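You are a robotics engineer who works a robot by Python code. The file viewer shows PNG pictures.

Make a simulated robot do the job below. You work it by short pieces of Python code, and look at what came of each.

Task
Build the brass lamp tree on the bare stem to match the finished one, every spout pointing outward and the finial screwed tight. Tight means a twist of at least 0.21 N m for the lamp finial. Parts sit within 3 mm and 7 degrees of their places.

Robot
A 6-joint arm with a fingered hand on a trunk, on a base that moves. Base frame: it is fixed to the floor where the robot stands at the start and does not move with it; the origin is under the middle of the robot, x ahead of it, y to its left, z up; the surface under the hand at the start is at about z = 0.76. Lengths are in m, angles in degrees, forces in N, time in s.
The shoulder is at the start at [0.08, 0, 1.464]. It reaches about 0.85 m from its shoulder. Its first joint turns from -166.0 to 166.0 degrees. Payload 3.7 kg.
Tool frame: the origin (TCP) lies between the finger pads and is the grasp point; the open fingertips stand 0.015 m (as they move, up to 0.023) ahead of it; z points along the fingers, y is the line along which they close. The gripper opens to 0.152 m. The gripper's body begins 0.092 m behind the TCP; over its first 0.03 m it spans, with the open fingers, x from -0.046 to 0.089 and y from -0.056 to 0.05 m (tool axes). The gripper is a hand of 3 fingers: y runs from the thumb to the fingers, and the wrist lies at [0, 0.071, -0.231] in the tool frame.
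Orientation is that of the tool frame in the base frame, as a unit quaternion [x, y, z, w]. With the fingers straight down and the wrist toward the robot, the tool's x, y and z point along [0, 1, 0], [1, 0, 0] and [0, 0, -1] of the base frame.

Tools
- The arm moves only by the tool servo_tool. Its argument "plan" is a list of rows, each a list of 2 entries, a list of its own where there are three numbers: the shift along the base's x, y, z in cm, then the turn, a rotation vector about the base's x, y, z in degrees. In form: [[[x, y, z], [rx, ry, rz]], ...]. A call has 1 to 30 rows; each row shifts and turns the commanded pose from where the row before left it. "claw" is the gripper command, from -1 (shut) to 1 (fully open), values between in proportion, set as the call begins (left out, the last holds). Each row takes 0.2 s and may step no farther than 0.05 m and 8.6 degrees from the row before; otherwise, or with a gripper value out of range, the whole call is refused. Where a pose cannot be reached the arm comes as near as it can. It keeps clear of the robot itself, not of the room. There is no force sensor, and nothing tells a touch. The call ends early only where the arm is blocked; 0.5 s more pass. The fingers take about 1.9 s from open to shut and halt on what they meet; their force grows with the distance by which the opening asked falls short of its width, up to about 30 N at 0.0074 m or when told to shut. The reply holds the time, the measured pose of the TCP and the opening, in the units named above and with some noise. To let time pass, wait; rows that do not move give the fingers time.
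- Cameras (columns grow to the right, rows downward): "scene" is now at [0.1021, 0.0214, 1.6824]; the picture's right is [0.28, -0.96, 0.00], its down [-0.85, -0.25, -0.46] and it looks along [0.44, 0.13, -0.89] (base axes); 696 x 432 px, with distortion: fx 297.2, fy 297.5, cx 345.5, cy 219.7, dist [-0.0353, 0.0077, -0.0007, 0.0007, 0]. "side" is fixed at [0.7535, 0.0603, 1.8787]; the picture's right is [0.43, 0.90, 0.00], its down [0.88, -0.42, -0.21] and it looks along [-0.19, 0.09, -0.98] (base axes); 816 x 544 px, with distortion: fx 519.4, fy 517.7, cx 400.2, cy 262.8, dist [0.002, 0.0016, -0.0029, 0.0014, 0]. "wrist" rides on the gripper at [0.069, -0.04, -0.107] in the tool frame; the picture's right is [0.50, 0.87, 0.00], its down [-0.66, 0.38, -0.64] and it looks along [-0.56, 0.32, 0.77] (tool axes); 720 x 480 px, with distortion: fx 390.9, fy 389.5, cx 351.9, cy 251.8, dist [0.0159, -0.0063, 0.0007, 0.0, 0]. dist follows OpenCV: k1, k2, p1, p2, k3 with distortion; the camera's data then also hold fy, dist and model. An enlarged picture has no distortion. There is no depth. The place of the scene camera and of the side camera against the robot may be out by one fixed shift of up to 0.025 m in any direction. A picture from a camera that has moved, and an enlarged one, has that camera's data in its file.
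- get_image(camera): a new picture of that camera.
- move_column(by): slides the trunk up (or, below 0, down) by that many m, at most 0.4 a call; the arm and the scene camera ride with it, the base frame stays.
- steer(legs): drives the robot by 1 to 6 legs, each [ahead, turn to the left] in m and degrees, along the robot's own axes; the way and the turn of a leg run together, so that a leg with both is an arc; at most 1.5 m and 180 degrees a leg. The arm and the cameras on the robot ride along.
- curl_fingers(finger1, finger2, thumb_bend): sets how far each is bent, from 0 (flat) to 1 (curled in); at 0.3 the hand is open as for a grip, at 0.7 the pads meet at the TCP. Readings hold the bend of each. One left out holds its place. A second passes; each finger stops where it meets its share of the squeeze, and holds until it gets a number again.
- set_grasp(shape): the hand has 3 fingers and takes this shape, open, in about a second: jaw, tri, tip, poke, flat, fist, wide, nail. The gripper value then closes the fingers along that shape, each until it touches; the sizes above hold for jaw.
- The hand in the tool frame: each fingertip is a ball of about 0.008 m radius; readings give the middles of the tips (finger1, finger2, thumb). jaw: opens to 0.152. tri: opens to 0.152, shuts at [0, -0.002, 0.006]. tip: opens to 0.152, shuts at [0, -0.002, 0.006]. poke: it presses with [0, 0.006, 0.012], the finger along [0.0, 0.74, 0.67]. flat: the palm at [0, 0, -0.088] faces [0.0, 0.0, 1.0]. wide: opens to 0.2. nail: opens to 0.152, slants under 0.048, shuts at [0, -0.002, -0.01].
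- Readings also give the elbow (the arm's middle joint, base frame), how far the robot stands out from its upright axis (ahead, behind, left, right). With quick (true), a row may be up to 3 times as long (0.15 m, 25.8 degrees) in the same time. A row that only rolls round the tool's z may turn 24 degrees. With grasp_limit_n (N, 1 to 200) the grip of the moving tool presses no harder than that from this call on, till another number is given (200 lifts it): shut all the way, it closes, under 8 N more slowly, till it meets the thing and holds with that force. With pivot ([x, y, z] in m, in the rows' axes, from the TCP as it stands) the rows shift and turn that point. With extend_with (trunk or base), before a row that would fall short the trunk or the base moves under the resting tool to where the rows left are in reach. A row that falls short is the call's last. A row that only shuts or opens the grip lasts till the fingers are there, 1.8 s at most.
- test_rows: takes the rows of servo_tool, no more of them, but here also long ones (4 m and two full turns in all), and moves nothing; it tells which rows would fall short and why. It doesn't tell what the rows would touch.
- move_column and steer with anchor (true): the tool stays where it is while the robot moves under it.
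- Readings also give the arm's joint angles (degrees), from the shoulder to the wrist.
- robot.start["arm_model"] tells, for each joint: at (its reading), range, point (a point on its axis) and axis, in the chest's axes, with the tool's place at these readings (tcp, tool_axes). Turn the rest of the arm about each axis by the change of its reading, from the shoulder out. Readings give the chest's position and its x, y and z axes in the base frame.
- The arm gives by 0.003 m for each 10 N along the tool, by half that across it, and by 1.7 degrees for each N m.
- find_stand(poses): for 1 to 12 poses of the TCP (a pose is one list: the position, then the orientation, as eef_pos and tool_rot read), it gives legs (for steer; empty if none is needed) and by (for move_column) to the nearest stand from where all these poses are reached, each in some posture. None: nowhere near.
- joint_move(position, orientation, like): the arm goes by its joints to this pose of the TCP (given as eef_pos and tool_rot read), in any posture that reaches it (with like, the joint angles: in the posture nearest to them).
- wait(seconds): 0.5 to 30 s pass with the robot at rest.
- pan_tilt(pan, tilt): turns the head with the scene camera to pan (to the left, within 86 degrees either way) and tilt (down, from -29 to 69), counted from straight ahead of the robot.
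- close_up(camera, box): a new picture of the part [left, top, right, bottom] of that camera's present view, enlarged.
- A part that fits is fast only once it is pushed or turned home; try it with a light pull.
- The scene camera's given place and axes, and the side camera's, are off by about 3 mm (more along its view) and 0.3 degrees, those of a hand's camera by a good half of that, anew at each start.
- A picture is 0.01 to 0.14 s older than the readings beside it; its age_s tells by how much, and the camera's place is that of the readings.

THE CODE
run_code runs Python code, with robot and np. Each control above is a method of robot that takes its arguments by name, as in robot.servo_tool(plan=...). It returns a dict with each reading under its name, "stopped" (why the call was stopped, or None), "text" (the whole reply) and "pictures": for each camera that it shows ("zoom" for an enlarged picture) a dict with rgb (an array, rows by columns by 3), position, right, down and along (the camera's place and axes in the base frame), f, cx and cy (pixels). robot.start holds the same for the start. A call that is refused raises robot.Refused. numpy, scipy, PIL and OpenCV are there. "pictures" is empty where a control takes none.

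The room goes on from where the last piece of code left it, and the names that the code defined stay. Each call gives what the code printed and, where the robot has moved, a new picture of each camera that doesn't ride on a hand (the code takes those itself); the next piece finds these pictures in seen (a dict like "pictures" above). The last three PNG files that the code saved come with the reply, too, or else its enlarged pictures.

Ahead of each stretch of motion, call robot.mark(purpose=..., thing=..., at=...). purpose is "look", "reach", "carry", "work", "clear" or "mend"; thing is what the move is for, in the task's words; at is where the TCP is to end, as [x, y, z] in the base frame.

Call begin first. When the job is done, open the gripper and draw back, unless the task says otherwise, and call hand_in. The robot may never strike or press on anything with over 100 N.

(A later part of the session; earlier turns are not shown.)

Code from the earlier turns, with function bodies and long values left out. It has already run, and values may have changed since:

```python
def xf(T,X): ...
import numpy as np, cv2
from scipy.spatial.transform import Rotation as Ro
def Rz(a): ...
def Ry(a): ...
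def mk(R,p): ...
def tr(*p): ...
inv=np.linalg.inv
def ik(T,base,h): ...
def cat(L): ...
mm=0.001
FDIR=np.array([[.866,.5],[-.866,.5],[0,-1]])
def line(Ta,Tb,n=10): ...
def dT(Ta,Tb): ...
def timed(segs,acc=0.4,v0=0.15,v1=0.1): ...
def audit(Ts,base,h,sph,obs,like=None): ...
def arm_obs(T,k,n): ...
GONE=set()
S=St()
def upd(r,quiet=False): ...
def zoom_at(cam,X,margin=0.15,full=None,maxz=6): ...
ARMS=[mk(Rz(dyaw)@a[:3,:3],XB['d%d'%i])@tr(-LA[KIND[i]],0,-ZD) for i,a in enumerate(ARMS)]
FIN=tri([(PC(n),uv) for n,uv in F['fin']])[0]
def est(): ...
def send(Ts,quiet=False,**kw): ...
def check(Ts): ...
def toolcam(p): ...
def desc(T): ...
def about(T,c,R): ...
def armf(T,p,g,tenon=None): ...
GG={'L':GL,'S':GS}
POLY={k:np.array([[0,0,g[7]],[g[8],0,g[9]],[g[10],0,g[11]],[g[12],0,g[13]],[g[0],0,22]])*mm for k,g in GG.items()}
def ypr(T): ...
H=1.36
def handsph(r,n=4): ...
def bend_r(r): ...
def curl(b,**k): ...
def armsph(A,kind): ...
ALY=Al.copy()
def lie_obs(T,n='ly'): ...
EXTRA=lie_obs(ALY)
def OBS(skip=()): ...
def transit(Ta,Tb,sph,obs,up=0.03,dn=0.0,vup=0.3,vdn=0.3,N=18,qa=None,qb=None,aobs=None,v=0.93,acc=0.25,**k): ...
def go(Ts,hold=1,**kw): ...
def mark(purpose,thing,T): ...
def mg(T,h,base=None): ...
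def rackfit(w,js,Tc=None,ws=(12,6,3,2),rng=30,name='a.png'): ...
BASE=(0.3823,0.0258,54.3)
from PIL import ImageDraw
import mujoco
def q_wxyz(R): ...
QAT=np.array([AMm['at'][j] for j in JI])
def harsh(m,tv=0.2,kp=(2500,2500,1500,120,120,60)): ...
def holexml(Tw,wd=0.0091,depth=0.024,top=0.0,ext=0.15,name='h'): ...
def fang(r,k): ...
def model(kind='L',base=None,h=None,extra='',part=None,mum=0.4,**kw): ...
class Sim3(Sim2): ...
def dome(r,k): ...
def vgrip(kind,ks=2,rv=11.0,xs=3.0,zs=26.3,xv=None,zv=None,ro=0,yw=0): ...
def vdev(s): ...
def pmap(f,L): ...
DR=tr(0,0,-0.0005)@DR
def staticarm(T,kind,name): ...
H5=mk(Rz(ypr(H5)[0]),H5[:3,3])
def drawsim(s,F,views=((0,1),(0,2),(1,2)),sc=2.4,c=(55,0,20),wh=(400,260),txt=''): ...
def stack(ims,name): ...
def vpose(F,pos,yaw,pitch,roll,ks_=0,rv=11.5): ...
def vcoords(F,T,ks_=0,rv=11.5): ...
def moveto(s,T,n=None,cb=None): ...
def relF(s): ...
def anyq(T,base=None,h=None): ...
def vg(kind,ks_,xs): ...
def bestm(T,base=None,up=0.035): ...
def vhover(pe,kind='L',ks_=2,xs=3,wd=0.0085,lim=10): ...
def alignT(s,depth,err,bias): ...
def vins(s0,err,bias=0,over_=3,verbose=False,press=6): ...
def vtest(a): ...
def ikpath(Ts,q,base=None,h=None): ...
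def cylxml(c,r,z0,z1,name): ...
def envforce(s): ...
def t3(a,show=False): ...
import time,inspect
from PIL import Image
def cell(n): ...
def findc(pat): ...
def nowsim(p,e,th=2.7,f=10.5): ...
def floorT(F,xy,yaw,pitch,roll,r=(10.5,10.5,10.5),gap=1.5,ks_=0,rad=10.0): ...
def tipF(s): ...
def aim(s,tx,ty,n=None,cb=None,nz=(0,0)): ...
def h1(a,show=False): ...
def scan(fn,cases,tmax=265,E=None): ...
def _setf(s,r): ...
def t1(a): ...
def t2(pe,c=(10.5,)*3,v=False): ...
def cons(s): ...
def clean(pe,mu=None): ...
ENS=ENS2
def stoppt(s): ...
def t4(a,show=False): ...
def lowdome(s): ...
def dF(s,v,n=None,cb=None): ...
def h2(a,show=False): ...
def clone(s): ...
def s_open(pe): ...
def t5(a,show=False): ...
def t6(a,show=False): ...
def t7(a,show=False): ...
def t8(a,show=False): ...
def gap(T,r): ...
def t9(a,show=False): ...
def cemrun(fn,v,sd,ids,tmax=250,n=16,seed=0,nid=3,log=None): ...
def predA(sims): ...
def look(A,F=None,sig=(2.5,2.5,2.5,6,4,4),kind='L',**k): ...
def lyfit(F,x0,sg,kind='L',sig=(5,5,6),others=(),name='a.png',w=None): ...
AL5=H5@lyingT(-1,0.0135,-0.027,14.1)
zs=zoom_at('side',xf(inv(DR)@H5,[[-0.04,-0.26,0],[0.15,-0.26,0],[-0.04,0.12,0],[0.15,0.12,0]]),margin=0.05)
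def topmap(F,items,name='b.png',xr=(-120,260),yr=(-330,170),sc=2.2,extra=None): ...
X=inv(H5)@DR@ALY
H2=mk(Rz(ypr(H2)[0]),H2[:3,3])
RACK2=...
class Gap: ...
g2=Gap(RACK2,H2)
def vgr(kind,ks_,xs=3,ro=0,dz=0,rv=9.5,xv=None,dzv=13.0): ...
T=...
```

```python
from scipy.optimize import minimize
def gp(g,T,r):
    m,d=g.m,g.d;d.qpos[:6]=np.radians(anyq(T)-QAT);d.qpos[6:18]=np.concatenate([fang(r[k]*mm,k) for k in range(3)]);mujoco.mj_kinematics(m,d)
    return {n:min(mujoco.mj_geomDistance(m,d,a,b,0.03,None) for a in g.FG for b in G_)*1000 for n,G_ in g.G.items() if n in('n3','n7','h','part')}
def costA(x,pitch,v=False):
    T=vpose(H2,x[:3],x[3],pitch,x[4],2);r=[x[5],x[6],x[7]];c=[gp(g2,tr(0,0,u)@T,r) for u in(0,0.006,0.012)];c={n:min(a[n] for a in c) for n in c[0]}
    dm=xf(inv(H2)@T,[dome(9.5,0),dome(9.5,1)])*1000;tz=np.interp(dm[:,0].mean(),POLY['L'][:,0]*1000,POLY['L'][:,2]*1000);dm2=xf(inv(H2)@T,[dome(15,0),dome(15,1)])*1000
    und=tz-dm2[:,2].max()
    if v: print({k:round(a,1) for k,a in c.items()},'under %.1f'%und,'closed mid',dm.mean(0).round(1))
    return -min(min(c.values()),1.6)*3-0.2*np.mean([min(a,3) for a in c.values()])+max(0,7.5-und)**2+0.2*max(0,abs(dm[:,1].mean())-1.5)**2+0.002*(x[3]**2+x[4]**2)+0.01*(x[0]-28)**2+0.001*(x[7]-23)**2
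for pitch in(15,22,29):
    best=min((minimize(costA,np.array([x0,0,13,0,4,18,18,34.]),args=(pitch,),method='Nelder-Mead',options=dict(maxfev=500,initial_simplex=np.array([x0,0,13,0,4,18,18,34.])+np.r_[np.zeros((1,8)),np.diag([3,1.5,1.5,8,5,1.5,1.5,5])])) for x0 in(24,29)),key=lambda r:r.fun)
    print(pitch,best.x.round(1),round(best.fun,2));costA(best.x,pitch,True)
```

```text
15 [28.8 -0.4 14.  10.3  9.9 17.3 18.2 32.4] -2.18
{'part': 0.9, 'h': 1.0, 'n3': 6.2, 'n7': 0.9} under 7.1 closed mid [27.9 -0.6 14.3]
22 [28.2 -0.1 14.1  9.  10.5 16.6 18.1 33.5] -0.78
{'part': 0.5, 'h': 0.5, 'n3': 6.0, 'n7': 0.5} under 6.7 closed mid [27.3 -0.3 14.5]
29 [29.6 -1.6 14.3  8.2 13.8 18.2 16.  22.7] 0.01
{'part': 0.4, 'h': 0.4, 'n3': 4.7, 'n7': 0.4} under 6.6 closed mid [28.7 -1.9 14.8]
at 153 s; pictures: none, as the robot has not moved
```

```python
def pick2(a,show=False,ret=False):
    pe,(ro,xs,dzs,rv,lim),nz=a;p,e=pe;m=model('L',extra=RACK2,**p);harsh(m,0.08);N=tr(*(H2[:3,:3]@np.array([nz,-nz,0.6*nz])*mm));T0=N@vpose(H2,[28.8,-0.4,13.8],9,16,9,2)
    s=Sim3(m,anyq(T0),[17.5,18.2,34],Aw=H2).setup(e['cfg']);s.Tc=T0;s.F=H2;I=[];Fm=[0];cb=lambda i,s:Fm.append(envforce(s));rec=lambda t:I.append(drawsim(s,H2,c=(35,0,25),txt=t+' %s'%relF(s))) if show else None
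    s.step(0.06);s.curl([rv,rv,34],0.6,lim);rec('closed');rr=lambda:(s.tips()[:2,:2]*FDIR[:2]).sum(1);r0=rr()
    moveto(s,N@vpose(H2,[29,0,12],4,20,3,2),3,cb);s.step(0.2);r1=rr()
    G,rs=vgr('L',2,xs,ro);s.G=G;A1=H2@tr(0,0,dzs*mm)@Ry(1)if 0 else H2@mk(Ry(dzs*0.6),[0,0,dzs*mm]);moveto(s,N@A1@G,4,cb);rec('tilted');a1=relF(s)
    s.curl([rv,rv,rs],0.6,lim);rec('stop');F1=max(Fm)
    moveto(s,N@tr(0,0,0.008)@mk(A1[:3,:3],A1[:3,3])@G,3,cb);moveto(s,N@H2@tr(0,0,0.04)@G,6,cb);s.step(0.3);rec('up');d=vdev(s)
    if show: stack(I,'a.png')
    if ret: return s
    ok=np.abs(d[:3]).max()<10 and np.abs(d[3:]).max()<20
    return np.r_[ok,ok and abs(d[1])<2.5,r1.max()<10.5,F1<0.5,r0,r1,a1[2:],F1,d,np.abs(d[[1,3]])]
print(pick2((ENS[2],(8,3,6,8.7,8),0),True).round(1))
scan(pick2,[(8,3,6,8.7,8),(8,4.5,6,8.7,8),(4,4,9,8.7,8),(8,6,6,8.7,8)])
```

```text
[ 1.   1.   1.   0.   9.6  9.3  8.8  8.7 30.1  0.1  3.   2.9  5.5  1.2 -0.2  0.4  0.6  0.4 -0.9  0.2  0.6]
(8, 3, 6, 8.7, 8) ok [13, 12, 16, 0] med [9.2, 9.1, 8.8, 9.2, 30.0, 0.0, 5.1, 3.1, 4.9, 1.0, 0.3, 0.4, 0.5, 0.0, -1.7, 0.3, 0.5]
(8, 4.5, 6, 8.7, 8) ok [13, 13, 16, 0] med [9.2, 9.1, 8.8, 9.2, 31.1, 0.0, 5.1, 4.4, 7.9, 1.9, 0.4, 0.0, -0.0, -0.0, -2.5, 0.5, 0.6]
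(4, 4, 9, 8.7, 8) ok [8, 8, 16, 0] med [9.2, 8.9, 8.8, 8.8, 35.9, 0.0, 0.4, 4.6, 12.4, 2.2, -0.3, -0.0, -0.2, -1.5, -1.8, 0.5, 0.9]
(8, 6, 6, 8.7, 8) ok [15, 14, 16, 0] med [9.2, 9.0, 8.8, 9.2, 33.3, -0.4, -0.5, 7.4, 14.2, 1.9, 0.4, 1.8, -1.0, 0.9, -2.5, 0.6, 1.2]
at 153 s; pictures: a.png
```

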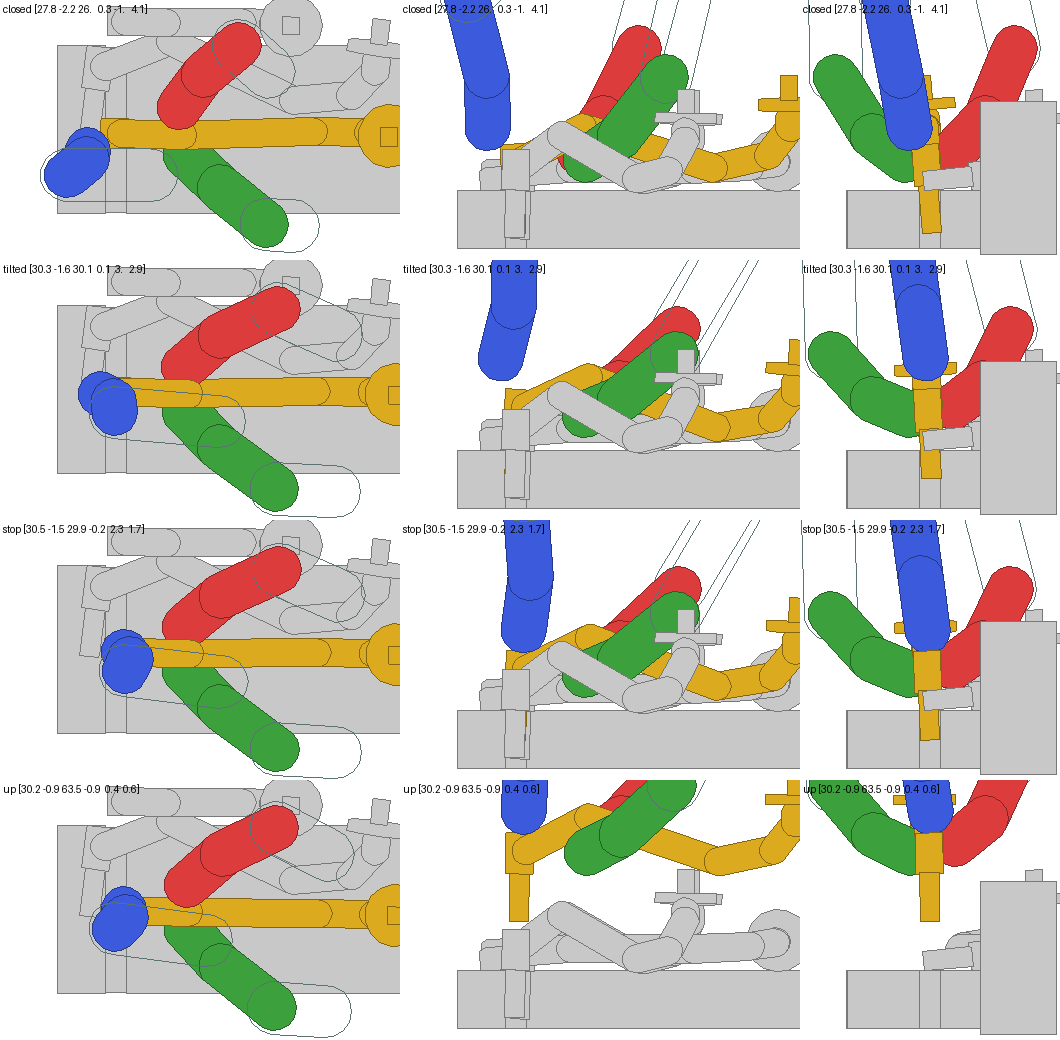

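```python
scan(pick2,[(13,3,5,8.7,8),(17,3,5,8.7,8),(13,2,3,8.7,8),(17,3,3,8.7,8)])
nzs=np.random.default_rng(0).normal(0,0.5,16);R_=np.array(pmap(lambda i:pick2((ENS[i],(15,3,4,8.7,8),nzs[i])),range(16)))
for i,r in enumerate(R_): print('%.2f %.1f'%(ENS[i][0]['mu'],nzs[i]),r[4:-2].round(1).tolist())
i=int(np.argmin(R_[:,0]));pick2((ENS[i],(15,3,4,8.7,8),nzs[i]),True);print(i)
```

```text
(13, 3, 5, 8.7, 8) ok [15, 14, 16, 10] med [9.2, 9.0, 8.8, 9.2, 28.8, -0.6, 5.4, 0.7, 0.0, 0.9, 0.6, 0.4, 0.5, 0.0, -0.8, 0.7, 1.1]
(17, 3, 5, 8.7, 8) ok [16, 16, 16, 10] med [9.2, 9.1, 8.8, 9.2, 29.3, -0.8, 6.0, 0.2, 0.2, 0.8, 0.4, 0.4, -0.2, 0.2, -1.2, 0.5, 1.1]
(13, 2, 3, 8.7, 8) ok [14, 12, 16, 10] med [9.2, 9.1, 8.8, 9.2, 27.6, -0.4, 4.3, 0.2, 0.0, 0.5, 0.6, 0.2, 0.8, -0.3, -0.9, 0.6, 1.2]
(17, 3, 3, 8.7, 8) ok [15, 14, 16, 10] med [9.2, 9.0, 8.8, 9.2, 28.2, -0.7, 4.8, 0.2, 0.0, 0.7, 0.7, 0.4, -0.2, 0.4, -0.9, 0.7, 1.1]
0.26 0.1 [9.2, 9.3, 8.6, 9.3, 28.8, -1.2, 5.7, -1.4, 0.0, 0.6, 2.0, -0.1, -1.5, -3.0, -4.5]
0.26 -0.1 [9.3, 9.2, 8.8, 9.2, 28.7, -0.8, 5.5, 0.2, 0.0, 0.8, 1.0, 0.6, -0.9, -0.7, -0.5]
0.45 0.3 [9.7, 9.2, 8.9, 8.7, 28.1, -0.5, 4.9, 0.8, 0.5, 0.9, 0.3, 0.4, 0.9, 0.8, -1.0]
0.26 0.1 [9.1, 9.1, 8.5, 9.2, 28.3, -0.9, 5.1, 1.1, 0.0, -0.5, 15.2, 2.0, 15.3, -1.3, -18.4]
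0.26 -0.3 [9.3, 9.2, 8.9, 9.3, 28.9, -1.0, 5.8, -1.0, 0.0, 0.9, 0.3, 0.4, -2.0, -1.6, -1.4]
0.80 0.2 [10.2, 9.8, 9.4, 9.8, 28.6, -0.8, 2.9, 1.1, 0.9, 2.6, 1.0, 0.2, 2.2, -1.2, -0.8]
0.27 0.7 [8.9, 8.7, 8.3, 8.8, 28.3, -1.6, 5.1, 2.3, 0.0, 0.5, 0.5, 0.3, 1.6, 0.1, -1.8]
0.35 0.5 [9.1, 8.7, 8.8, 8.8, 29.0, -0.3, 5.9, 1.9, 0.0, 0.6, 0.5, 0.2, 1.2, 0.4, -1.6]
0.27 -0.4 [9.4, 9.3, 9.2, 9.4, 29.6, -0.2, 6.2, -0.0, 0.5, 5.4, -0.2, -6.2, -4.3, -22.5, -8.3]
0.28 -0.6 [9.2, 8.8, 8.4, 9.3, 31.8, -1.6, -2.0, -4.7, 1.2, 3.8, 1.1, -1.1, -3.6, -13.2, -0.3]
0.45 -0.3 [9.3, 8.7, 9.4, 8.9, 28.5, -0.3, 5.4, 1.0, 0.7, 4.9, 0.6, 0.7, -0.8, -7.7, -0.5]
0.28 0.0 [8.8, 8.7, 8.5, 8.8, 28.4, -0.5, 5.2, 1.8, 0.0, 0.4, 0.3, 0.1, 0.4, -0.2, -1.8]
0.24 -1.2 [9.3, 9.0, 8.8, 9.2, 28.7, -0.5, 5.6, -2.3, 1.1, 0.6, -0.6, 0.4, -3.3, -1.6, -1.0]
0.80 -0.1 [10.4, 10.1, 9.3, 9.4, 27.0, 0.1, 2.8, 0.5, 1.0, 1.6, 0.6, 0.8, 0.6, 1.7, -0.3]
0.45 -0.6 [9.1, 8.9, 8.9, 8.8, 28.0, -0.5, 4.8, -0.5, 0.4, 1.5, -0.2, 0.4, 0.4, 0.4, -0.5]
0.35 -0.4 [8.9, 8.7, 8.8, 8.6, 28.2, -0.3, 5.0, 0.4, 0.0, 0.8, 0.1, 0.6, 0.5, 1.4, -0.7]
3
at 153 s; pictures: a.png
```

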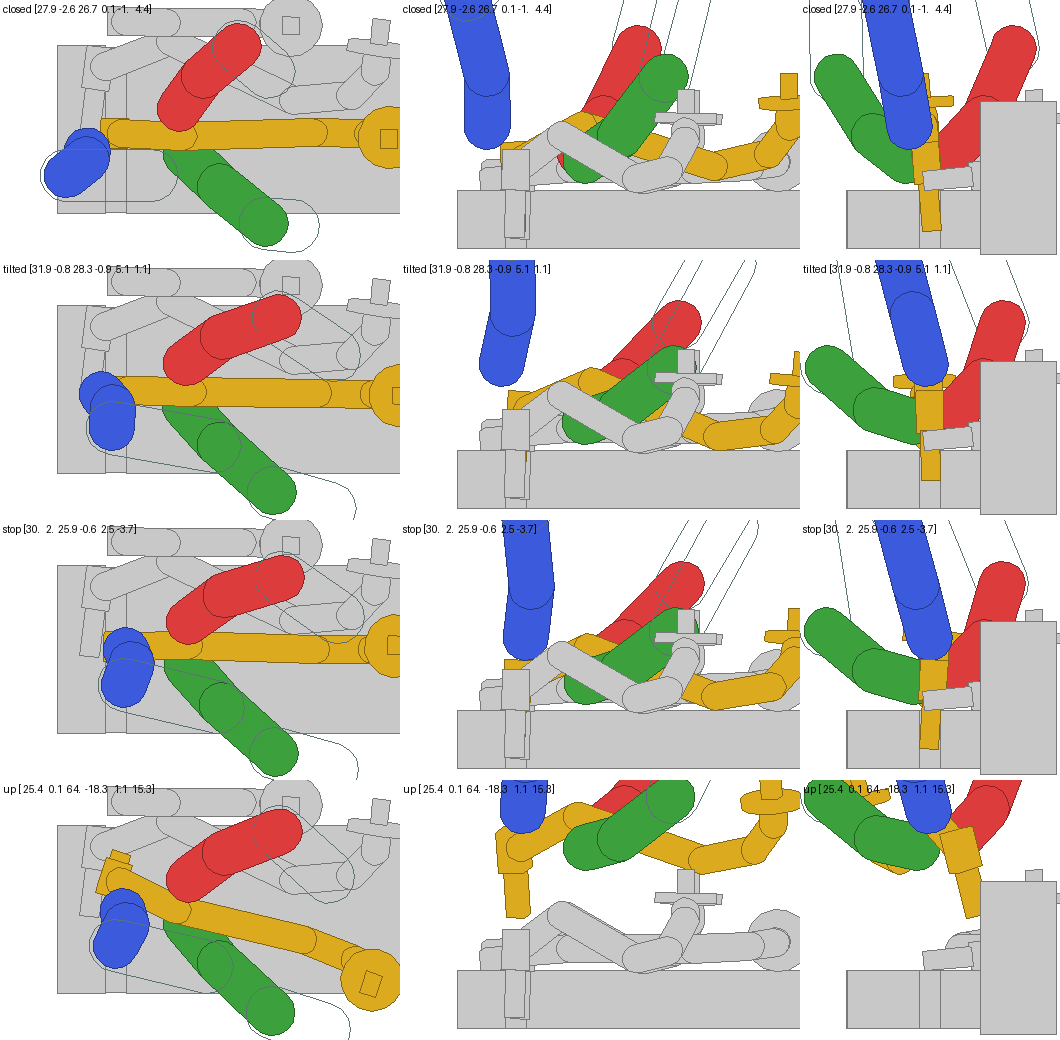

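```python
TA2=vpose(H2,[28.8,-0.4,13.8],9,16,9,2);mark('reach','long arm',TA2)
curl([bend_r(8.7),bend_r(8.7),bend_r(34)])
r=robot.close_up(camera='wrist',box=[230,120,470,280]);Image.fromarray(r['pictures']['zoom']['rgb']).save('z1.png')
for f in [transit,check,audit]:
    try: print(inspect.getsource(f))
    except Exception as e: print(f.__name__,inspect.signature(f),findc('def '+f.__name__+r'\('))
print(len(EXTRA),[type(e) for e in EXTRA],GONE)
```

```text
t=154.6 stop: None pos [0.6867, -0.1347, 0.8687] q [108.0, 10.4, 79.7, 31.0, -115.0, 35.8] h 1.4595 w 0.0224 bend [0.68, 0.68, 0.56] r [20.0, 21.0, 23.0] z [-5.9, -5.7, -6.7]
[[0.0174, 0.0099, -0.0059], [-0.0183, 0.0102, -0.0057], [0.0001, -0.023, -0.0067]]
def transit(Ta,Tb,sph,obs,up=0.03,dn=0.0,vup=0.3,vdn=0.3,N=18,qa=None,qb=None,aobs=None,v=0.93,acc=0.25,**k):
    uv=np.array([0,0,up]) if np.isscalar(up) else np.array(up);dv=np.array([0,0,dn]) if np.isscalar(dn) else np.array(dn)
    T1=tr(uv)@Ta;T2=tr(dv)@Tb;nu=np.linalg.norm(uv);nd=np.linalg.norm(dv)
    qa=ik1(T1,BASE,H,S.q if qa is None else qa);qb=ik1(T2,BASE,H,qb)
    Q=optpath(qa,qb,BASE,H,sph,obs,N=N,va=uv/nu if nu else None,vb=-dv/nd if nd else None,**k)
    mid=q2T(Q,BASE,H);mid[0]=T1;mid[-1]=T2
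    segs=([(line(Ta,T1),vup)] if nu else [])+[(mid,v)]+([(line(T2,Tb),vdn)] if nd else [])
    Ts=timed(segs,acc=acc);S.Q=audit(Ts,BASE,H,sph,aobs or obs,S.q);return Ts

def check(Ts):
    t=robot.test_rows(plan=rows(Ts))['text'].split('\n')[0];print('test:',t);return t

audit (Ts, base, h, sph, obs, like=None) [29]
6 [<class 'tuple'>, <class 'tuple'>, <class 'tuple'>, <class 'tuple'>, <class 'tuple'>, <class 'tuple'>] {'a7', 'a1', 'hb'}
at 155 s; pictures: scene, side, z1.png
```

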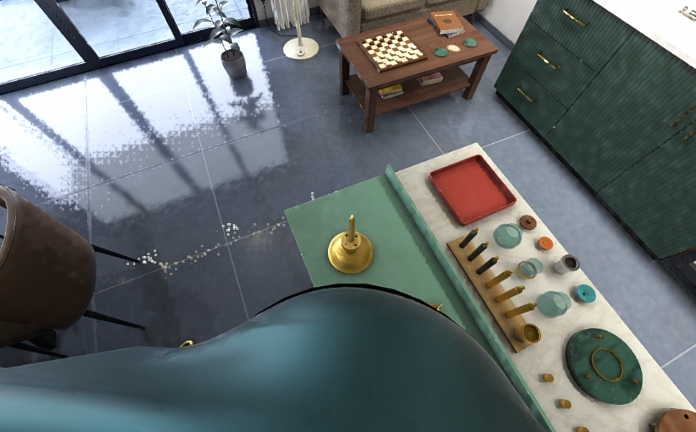

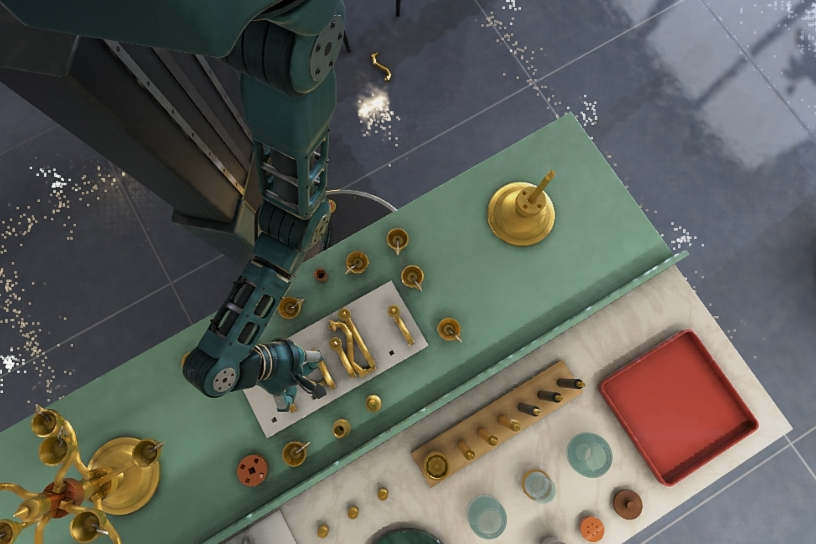

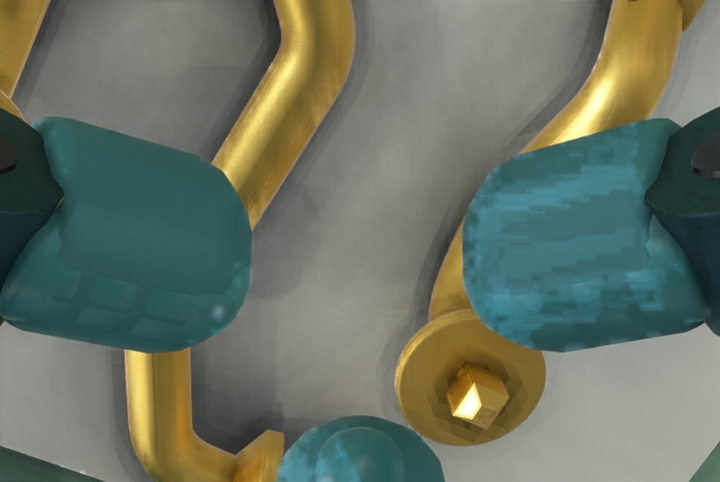

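```python
upd(robot.wait(seconds=0.5));print(S.tips.round(4).tolist())
L_=[(l['bend'],l['fingertips']) for l in S.log if 'bend' in l]
seen_=set()
for b,t in L_:
    t=np.array(t)*1000;row=tuple((b[k],round(np.hypot(*t[k,:2])),round(t[k,2])) for k in range(3))
    if row not in seen_: seen_.add(row);print(row)
```

```text
t=155.1 stop: None pos [0.6867, -0.1347, 0.8687] q [108.0, 10.4, 79.7, 31.0, -115.0, 35.8] h 1.4595 w 0.0192 bend [0.7, 0.7, 0.56] r [15.3, 16.4, 23.3] z [-4.0, -4.4, -5.5]
[[0.0127, 0.0085, -0.004], [-0.0142, 0.0082, -0.0044], [0.0002, -0.0233, -0.0055]]
((0.3, 85, 6), (0.3, 84, 6), (0.3, 84, 6))
((0.49, 48, 6), (0.49, 48, 6), (0.49, 48, 6))
((0.57, 34, 6), (0.55, 37, 5), (0.56, 35, 6))
((0.57, 34, 6), (0.55, 36, 6), (0.56, 35, 6))
((0.57, 33, 6), (0.56, 36, 6), (0.37, 77, 7))
((0.63, 22, 6), (0.63, 22, 6), (0.63, 22, 6))
((0.66, 17, 6), (0.68, 12, 6), (0.65, 18, 6))
((0.72, 7, 2), (0.72, 6, 3), (0.67, 8, 2))
((0.69, 9, 6), (0.7, 8, 6), (0.69, 10, 6))
((0.7, 7, 7), (0.7, 6, 7), (0.7, 7, 6))
((0.71, 6, 7), (0.7, 6, 7), (0.7, 6, 6))
((0.6, 26, 6), (0.62, 22, 6), (0.94, 14, -7))
((0.6, 28, 6), (0.63, 22, 6), (0.74, 1, 0))
((0.62, 24, 6), (0.64, 20, 6), (0.77, 5, -8))
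((0.62, 24, 6), (0.64, 20, 6), (0.78, 8, -11))
((0.62, 24, 6), (0.64, 20, 6), (0.77, 8, -10))
((0.68, 12, 6), (0.68, 11, 7), (0.7, 6, 6))
((0.7, 10, 6), (0.69, 10, 6), (0.69, 10, 6))
((0.69, 11, 6), (0.69, 10, 6), (0.69, 10, 6))
((0.69, 10, 6), (0.69, 10, 6), (0.69, 10, 6))
((0.62, 23, 6), (0.63, 22, 6), (0.62, 22, 6))
((0.63, 23, 6), (0.63, 22, 6), (0.62, 22, 6))
((0.63, 22, 5), (0.63, 22, 6), (0.62, 22, 6))
((0.64, 18, 7), (0.66, 16, 7), (0.65, 19, 7))
((0.65, 17, 7), (0.64, 20, 7), (0.66, 18, 7))
((0.63, 22, 6), (0.63, 22, 7), (0.63, 21, 6))
((0.71, 10, 2), (0.71, 8, 1), (0.65, 18, 5))
((0.62, 24, 6), (0.63, 24, 5), (0.62, 24, 6))
((0.65, 17, 6), (0.65, 18, 6), (0.61, 26, 6))
((0.65, 18, 6), (0.65, 18, 6), (0.69, 15, 9))
((0.64, 18, 7), (0.64, 18, 7), (0.69, 14, 8))
((0.66, 15, 6), (0.67, 15, 6), (0.69, 10, 6))
((0.64, 20, 5), (0.64, 20, 6), (0.64, 21, 6))
((0.64, 19, 6), (0.64, 20, 6), (0.67, 13, 4))
((0.65, 18, 6), (0.64, 20, 6), (0.67, 13, 4))
((0.62, 24, 7), (0.64, 20, 6), (0.7, 11, 7))
((0.64, 18, 6), (0.64, 21, 6), (0.63, 23, 7))
((0.64, 19, 6), (0.64, 21, 6), (0.63, 22, 5))
((0.65, 18, 6), (0.65, 18, 6), (0.66, 13, 5))
((0.65, 18, 6), (0.65, 18, 6), (0.68, 12, 5))
((0.68, 12, 8), (0.68, 13, 6), (0.62, 24, 6))
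((0.67, 14, 7), (0.67, 13, 7), (0.73, 3, 3))
((0.55, 37, 6), (0.67, 14, 7), (0.7, 9, 7))
((0.54, 38, 6), (0.68, 13, 6), (0.68, 12, 6))
((0.3, 85, 7), (0.31, 83, 7), (0.32, 86, 6))
((0.63, 31, -10), (0.63, 31, -10), (0.5, 31, -10))
((0.68, 20, -6), (0.68, 21, -6), (0.56, 23, -7))
((0.7, 15, -4), (0.7, 16, -4), (0.56, 23, -6))
at 155 s; pictures: scene, side
```

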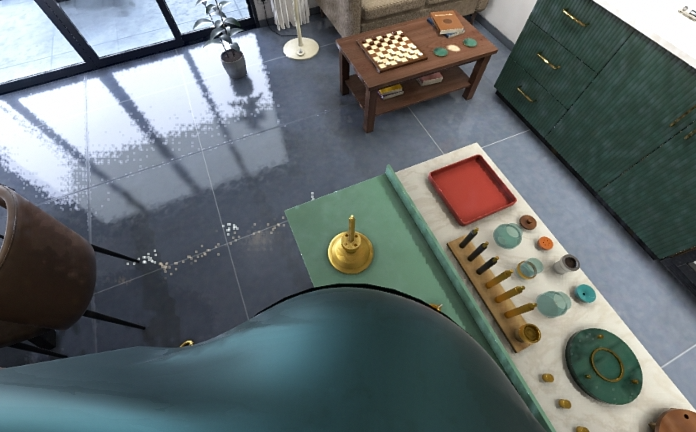

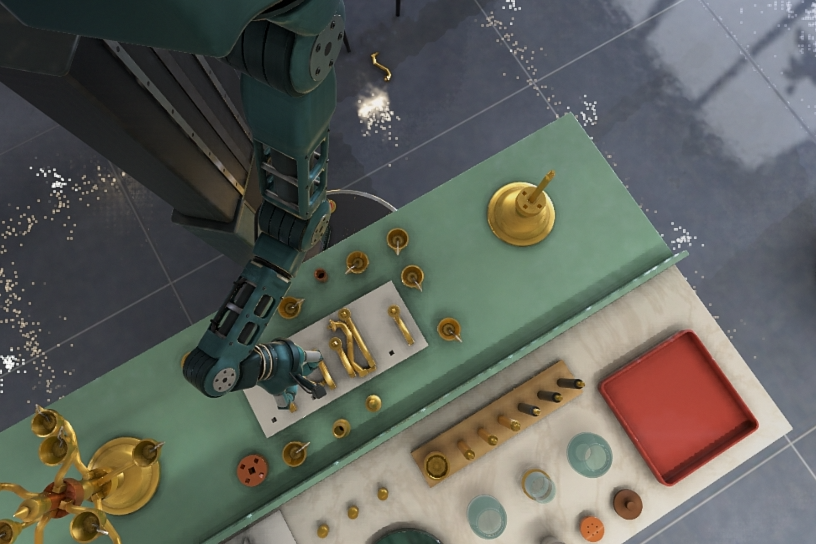

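```python
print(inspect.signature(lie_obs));AL5m=inv(DR)@AL5
EX7=lie_obs(ALY);EX5=[('l5'+o[0],)+o[1:] for o in lie_obs(AL5m)];EXTRA=EX7+EX5;GONE.add('a5')
Thv=tr(0,0,0.028)@TA2;print(ik(Thv,BASE,H)[0])
Ts=transit(S.cmd,Thv,handsph(0.025),OBS(),up=0,dn=0.012,clear=0.03);print([(T[:3,3]*1000).round(0).tolist() for T in Ts[::3]]);print(S.Q[::3].round(0));t=check(Ts)
```

```text
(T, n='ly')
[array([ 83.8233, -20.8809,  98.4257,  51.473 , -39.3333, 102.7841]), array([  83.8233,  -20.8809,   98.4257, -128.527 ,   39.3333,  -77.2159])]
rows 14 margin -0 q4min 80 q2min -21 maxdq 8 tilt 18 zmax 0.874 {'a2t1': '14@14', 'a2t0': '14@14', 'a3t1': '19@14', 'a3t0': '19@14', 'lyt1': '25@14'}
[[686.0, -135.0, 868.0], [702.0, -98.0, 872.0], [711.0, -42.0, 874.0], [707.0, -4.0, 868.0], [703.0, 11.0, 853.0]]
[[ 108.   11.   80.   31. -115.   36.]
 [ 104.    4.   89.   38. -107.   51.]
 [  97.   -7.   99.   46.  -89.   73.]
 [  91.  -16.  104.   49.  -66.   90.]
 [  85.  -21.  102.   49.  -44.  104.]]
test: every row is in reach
at 155 s; pictures: scene, side
```

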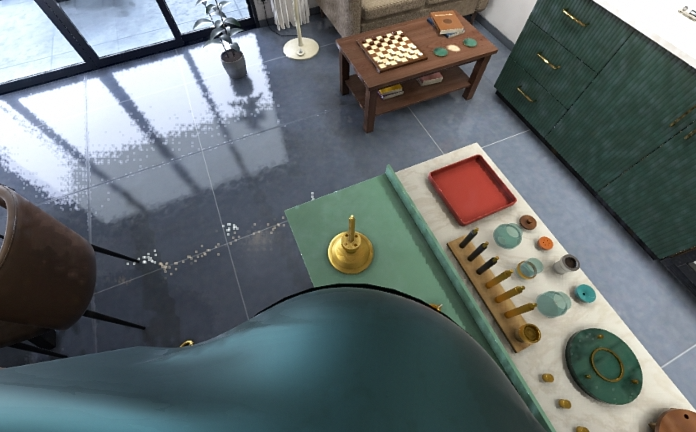

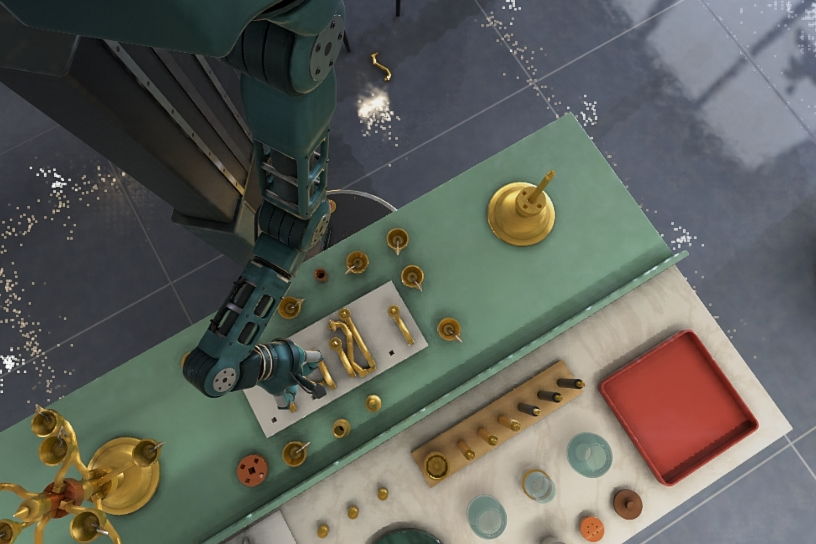

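```python
r=go(Ts,hold=2);print(S.tips.round(4).tolist())
w=robot.get_image(camera='wrist')['pictures']['wrist'];Image.fromarray(w['rgb']).save('w.png')
r=robot.close_up(camera='wrist',box=[260,130,500,290]);Image.fromarray(r['pictures']['zoom']['rgb']).save('z1.png')
D2=rackfit(w,[2])
```

```text
t=158.4 stop: None pos [0.7018, 0.0131, 0.8359] q [83.5, -21.0, 98.4, 51.1, -39.2, 103.1] h 1.4595 w 0.0255 bend [0.69, 0.69, 0.56] r [10.9, 10.2, 35.4] z [5.2, 6.5, 6.2]
   meas-cmd mm [-0.7  2.1 -2.5] deg [-0.05  0.19  0.12]
[[0.0097, 0.005, 0.0052], [-0.009, 0.0049, 0.0065], [0.0, -0.0354, 0.0062]]
  fit ['82/90 med 0.19']
map shift at arm [ 1.34 -2.39  1.82] [-0.29  0.35  0.11] [0.13 0.24 1.   0.44 0.51 0.17]
at 158 s; pictures: scene, side, w.png, z1.png, a.png
```

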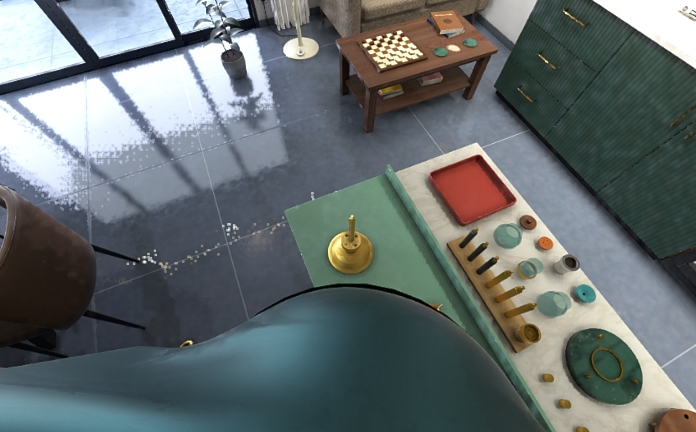

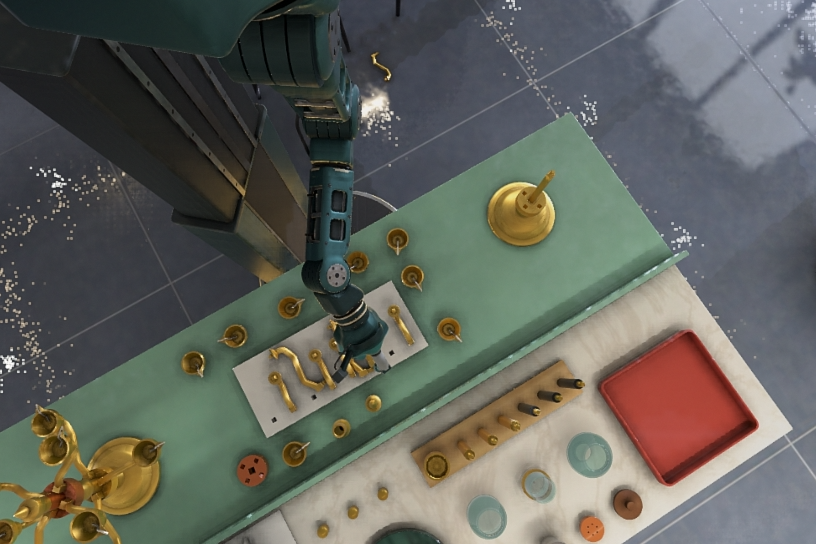

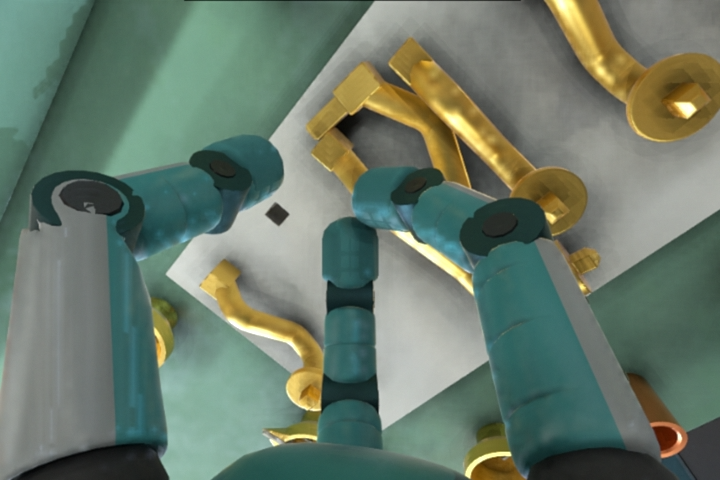

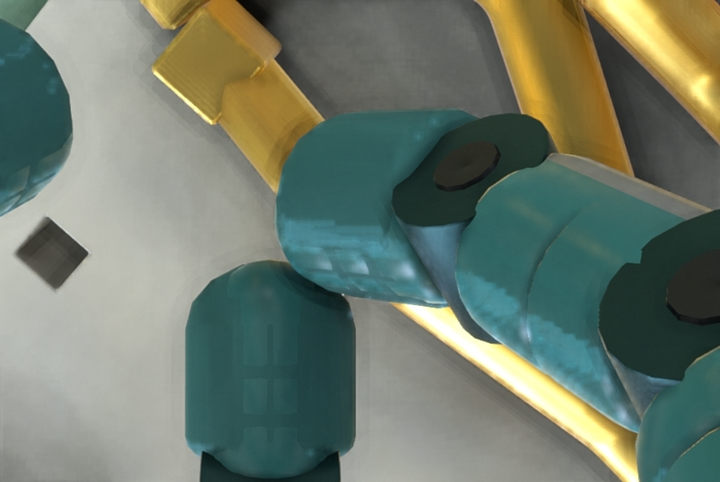

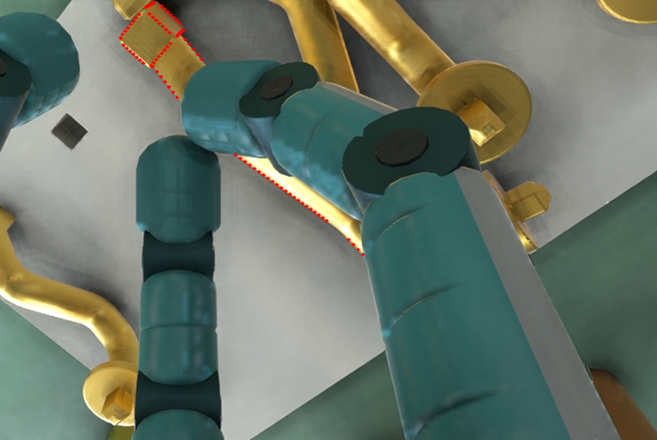

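```python
def bend_t(r): return bend_r(r-1.5)
curl([bend_t(17.5),bend_t(18.3),bend_t(35.4)])
w=robot.get_image(camera='wrist')['pictures']['wrist']
def holef(T,p,wd=0.0091):
    c=np.array([[1,1],[1,-1],[-1,-1],[-1,1],[1,1]])*wd/2;t=np.linspace(0.15,0.85,6)[:,None]
    X=np.concatenate([c[i]+(c[i+1]-c[i])*t for i in range(4)]);D_=np.concatenate([np.tile((c[i+1]-c[i])/wd,(6,1)) for i in range(4)])
    return xf(T,np.c_[X,np.zeros(len(X))]),np.c_[D_,np.zeros(len(X))]@T[:3,:3].T
o=armf(np.eye(4),toolcam(w),GG['L']);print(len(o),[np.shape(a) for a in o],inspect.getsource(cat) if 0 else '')
D2=rackfit(w,[2,3],name='a.png');D2b=rackfit(w,[2,0],name='b.png')
```

```text
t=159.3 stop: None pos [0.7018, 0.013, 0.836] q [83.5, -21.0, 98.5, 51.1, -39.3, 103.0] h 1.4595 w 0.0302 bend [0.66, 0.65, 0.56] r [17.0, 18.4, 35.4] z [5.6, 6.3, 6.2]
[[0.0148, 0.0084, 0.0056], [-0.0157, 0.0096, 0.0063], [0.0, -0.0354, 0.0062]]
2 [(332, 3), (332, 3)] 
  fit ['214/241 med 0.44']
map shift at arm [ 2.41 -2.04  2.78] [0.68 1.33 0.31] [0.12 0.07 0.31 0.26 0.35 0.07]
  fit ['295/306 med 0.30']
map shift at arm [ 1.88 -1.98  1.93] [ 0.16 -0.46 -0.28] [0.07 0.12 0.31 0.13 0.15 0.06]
at 159 s; pictures: scene, side, a.png, b.png
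```

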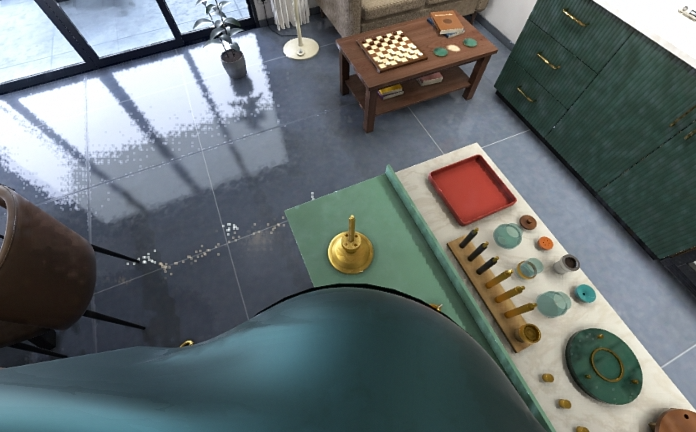

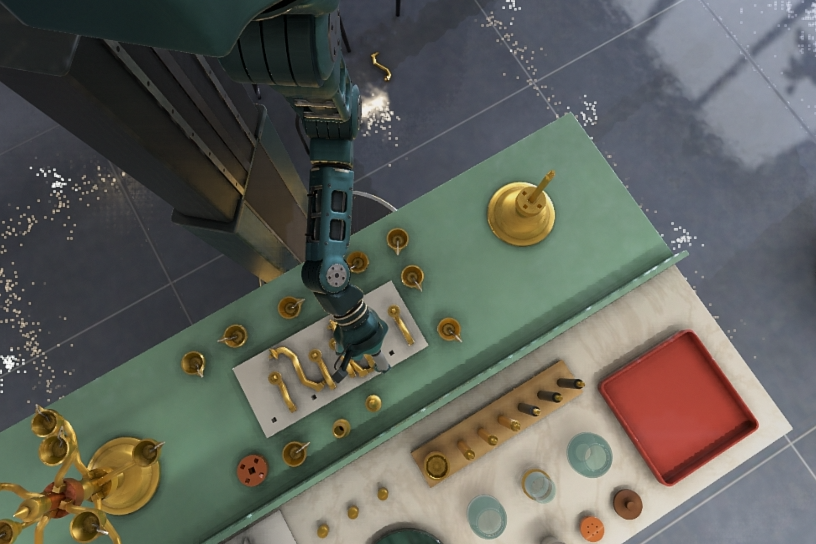

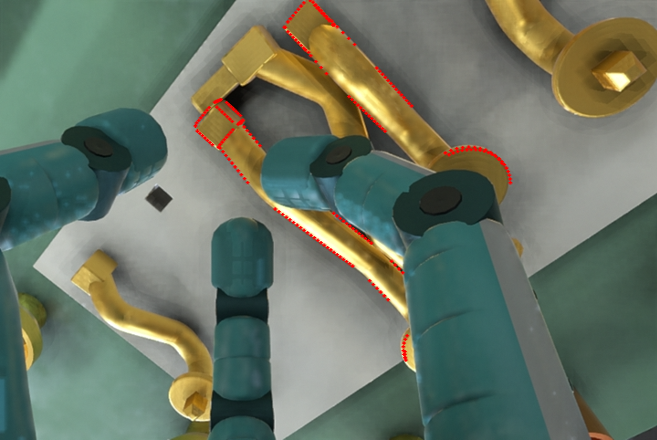

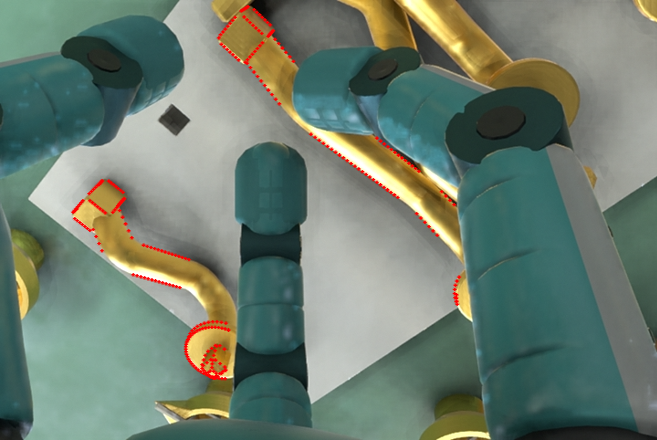

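```python
DR2=tr(0.002,-0.002,0.0022);H2s=H2;H2=DR2@ARMS[2];H2=mk(Rz(ypr(H2)[0]),H2[:3,3]);TA2=vpose(H2,[28.8,-0.4,13.8],9,16,9,2)
mark('reach','long arm',TA2)
r=send(timed([(line(S.cmd,tr(0,0,0.018)@TA2),0.25),(line(tr(0,0,0.018)@TA2,TA2),0.12)],acc=0.1,v0=0.08,v1=0.04)+[TA2],grasp_limit_n=8);print(S.tips.round(4).tolist())
def curl2(**k):
    upd(robot.curl_fingers(**{n:float(v) for n,v in k.items()}));print(S.tips.round(4).tolist(),'meas-cmd',(dT(S.cmd,S.T)[0]*1000).round(1))
A=look(inv(S.cmd)@H2,H2,sig=(1,1,1,1.5,1.5,1.5),tenon=None,search=False)
```

```text
t=160.8 stop: None pos [0.7011, 0.0095, 0.8093] q [84.6, -19.1, 90.6, 57.7, -36.6, 94.2] h 1.4595 w 0.0309 bend [0.65, 0.65, 0.56] r [16.9, 18.4, 35.4] z [6.4, 6.3, 6.2]
   meas-cmd mm [-0.7  1.2 -1. ] deg [-0.1   0.38  0.34]
[[0.0144, 0.0089, 0.0064], [-0.0157, 0.0096, 0.0063], [0.0, -0.0354, 0.0062]]
  fit ['94/113 med 0.19', '58/67 med 0.13']
tube (y,z) at x=-15,0,15: [95.78, -1.13] [14.2, -0.68] [-67.37, -0.23] hump x 1.9 tenon end [ -0.72 -10.02  49.44]
in F [28.7 -0.  23.2  0.6 -1.5  0.4] tip [  1.1   0.  -20.9] sd [0.1 0.1 0.4 0.2 0.4 0.2]
at 161 s; pictures: scene, side, a.png
```

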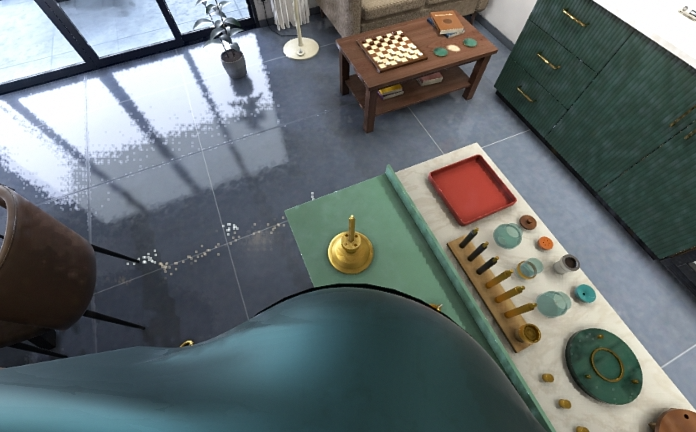

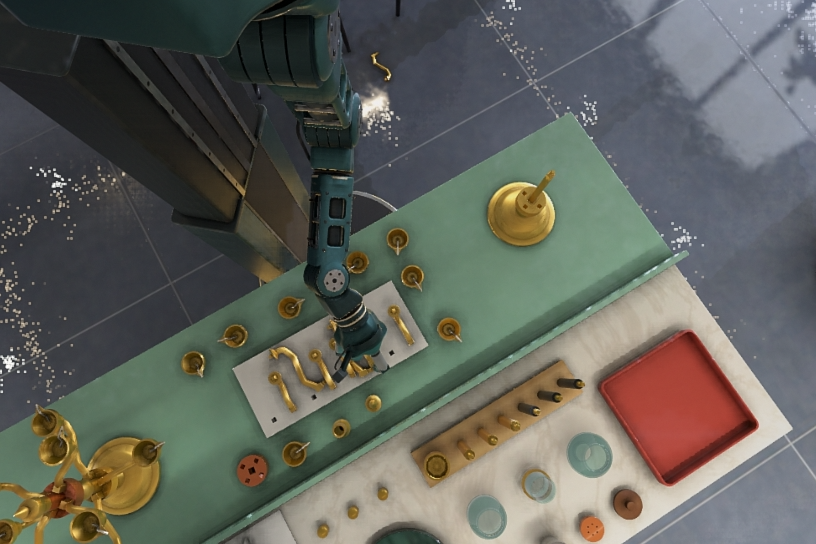

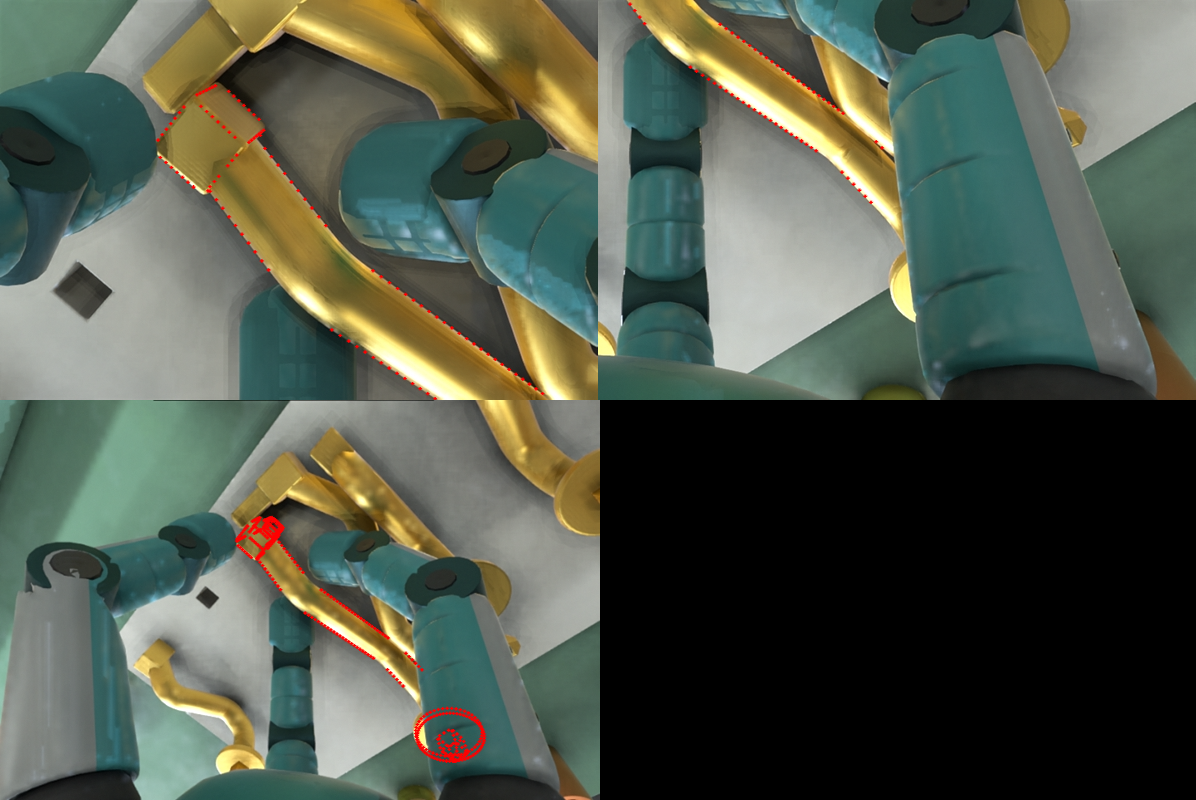

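```python
curl2(finger1=0.698,finger2=0.698)
A=look(A,H2,sig=(1.5,1.5,1.5,2,2,2),tenon=None)
```

```text
t=162.6 stop: None pos [0.701, 0.0094, 0.8093] q [84.6, -19.0, 90.5, 57.7, -36.7, 94.3] h 1.4595 w 0.0264 bend [0.68, 0.67, 0.56] r [11.9, 12.6, 33.8] z [6.2, 7.5, 5.2]
[[0.0101, 0.0063, 0.0062], [-0.0112, 0.0057, 0.0075], [0.0002, -0.0338, 0.0052]] meas-cmd [-0.8  1.1 -1. ]
  fit ['87/107 med 0.21', '55/62 med 0.14']
tube (y,z) at x=-15,0,15: [107.27, -2.69] [5.33, -1.36] [-96.61, -0.02] hump x 0.4 tenon end [  0.18 -10.16  49.06]
in F [28.1 -1.8 23.9  1.4 -2.1  4.3] tip [  0.9   0.8 -20.4] sd [0.1 0.2 0.4 0.3 0.4 0.2]
at 163 s; pictures: scene, side, a.png
```

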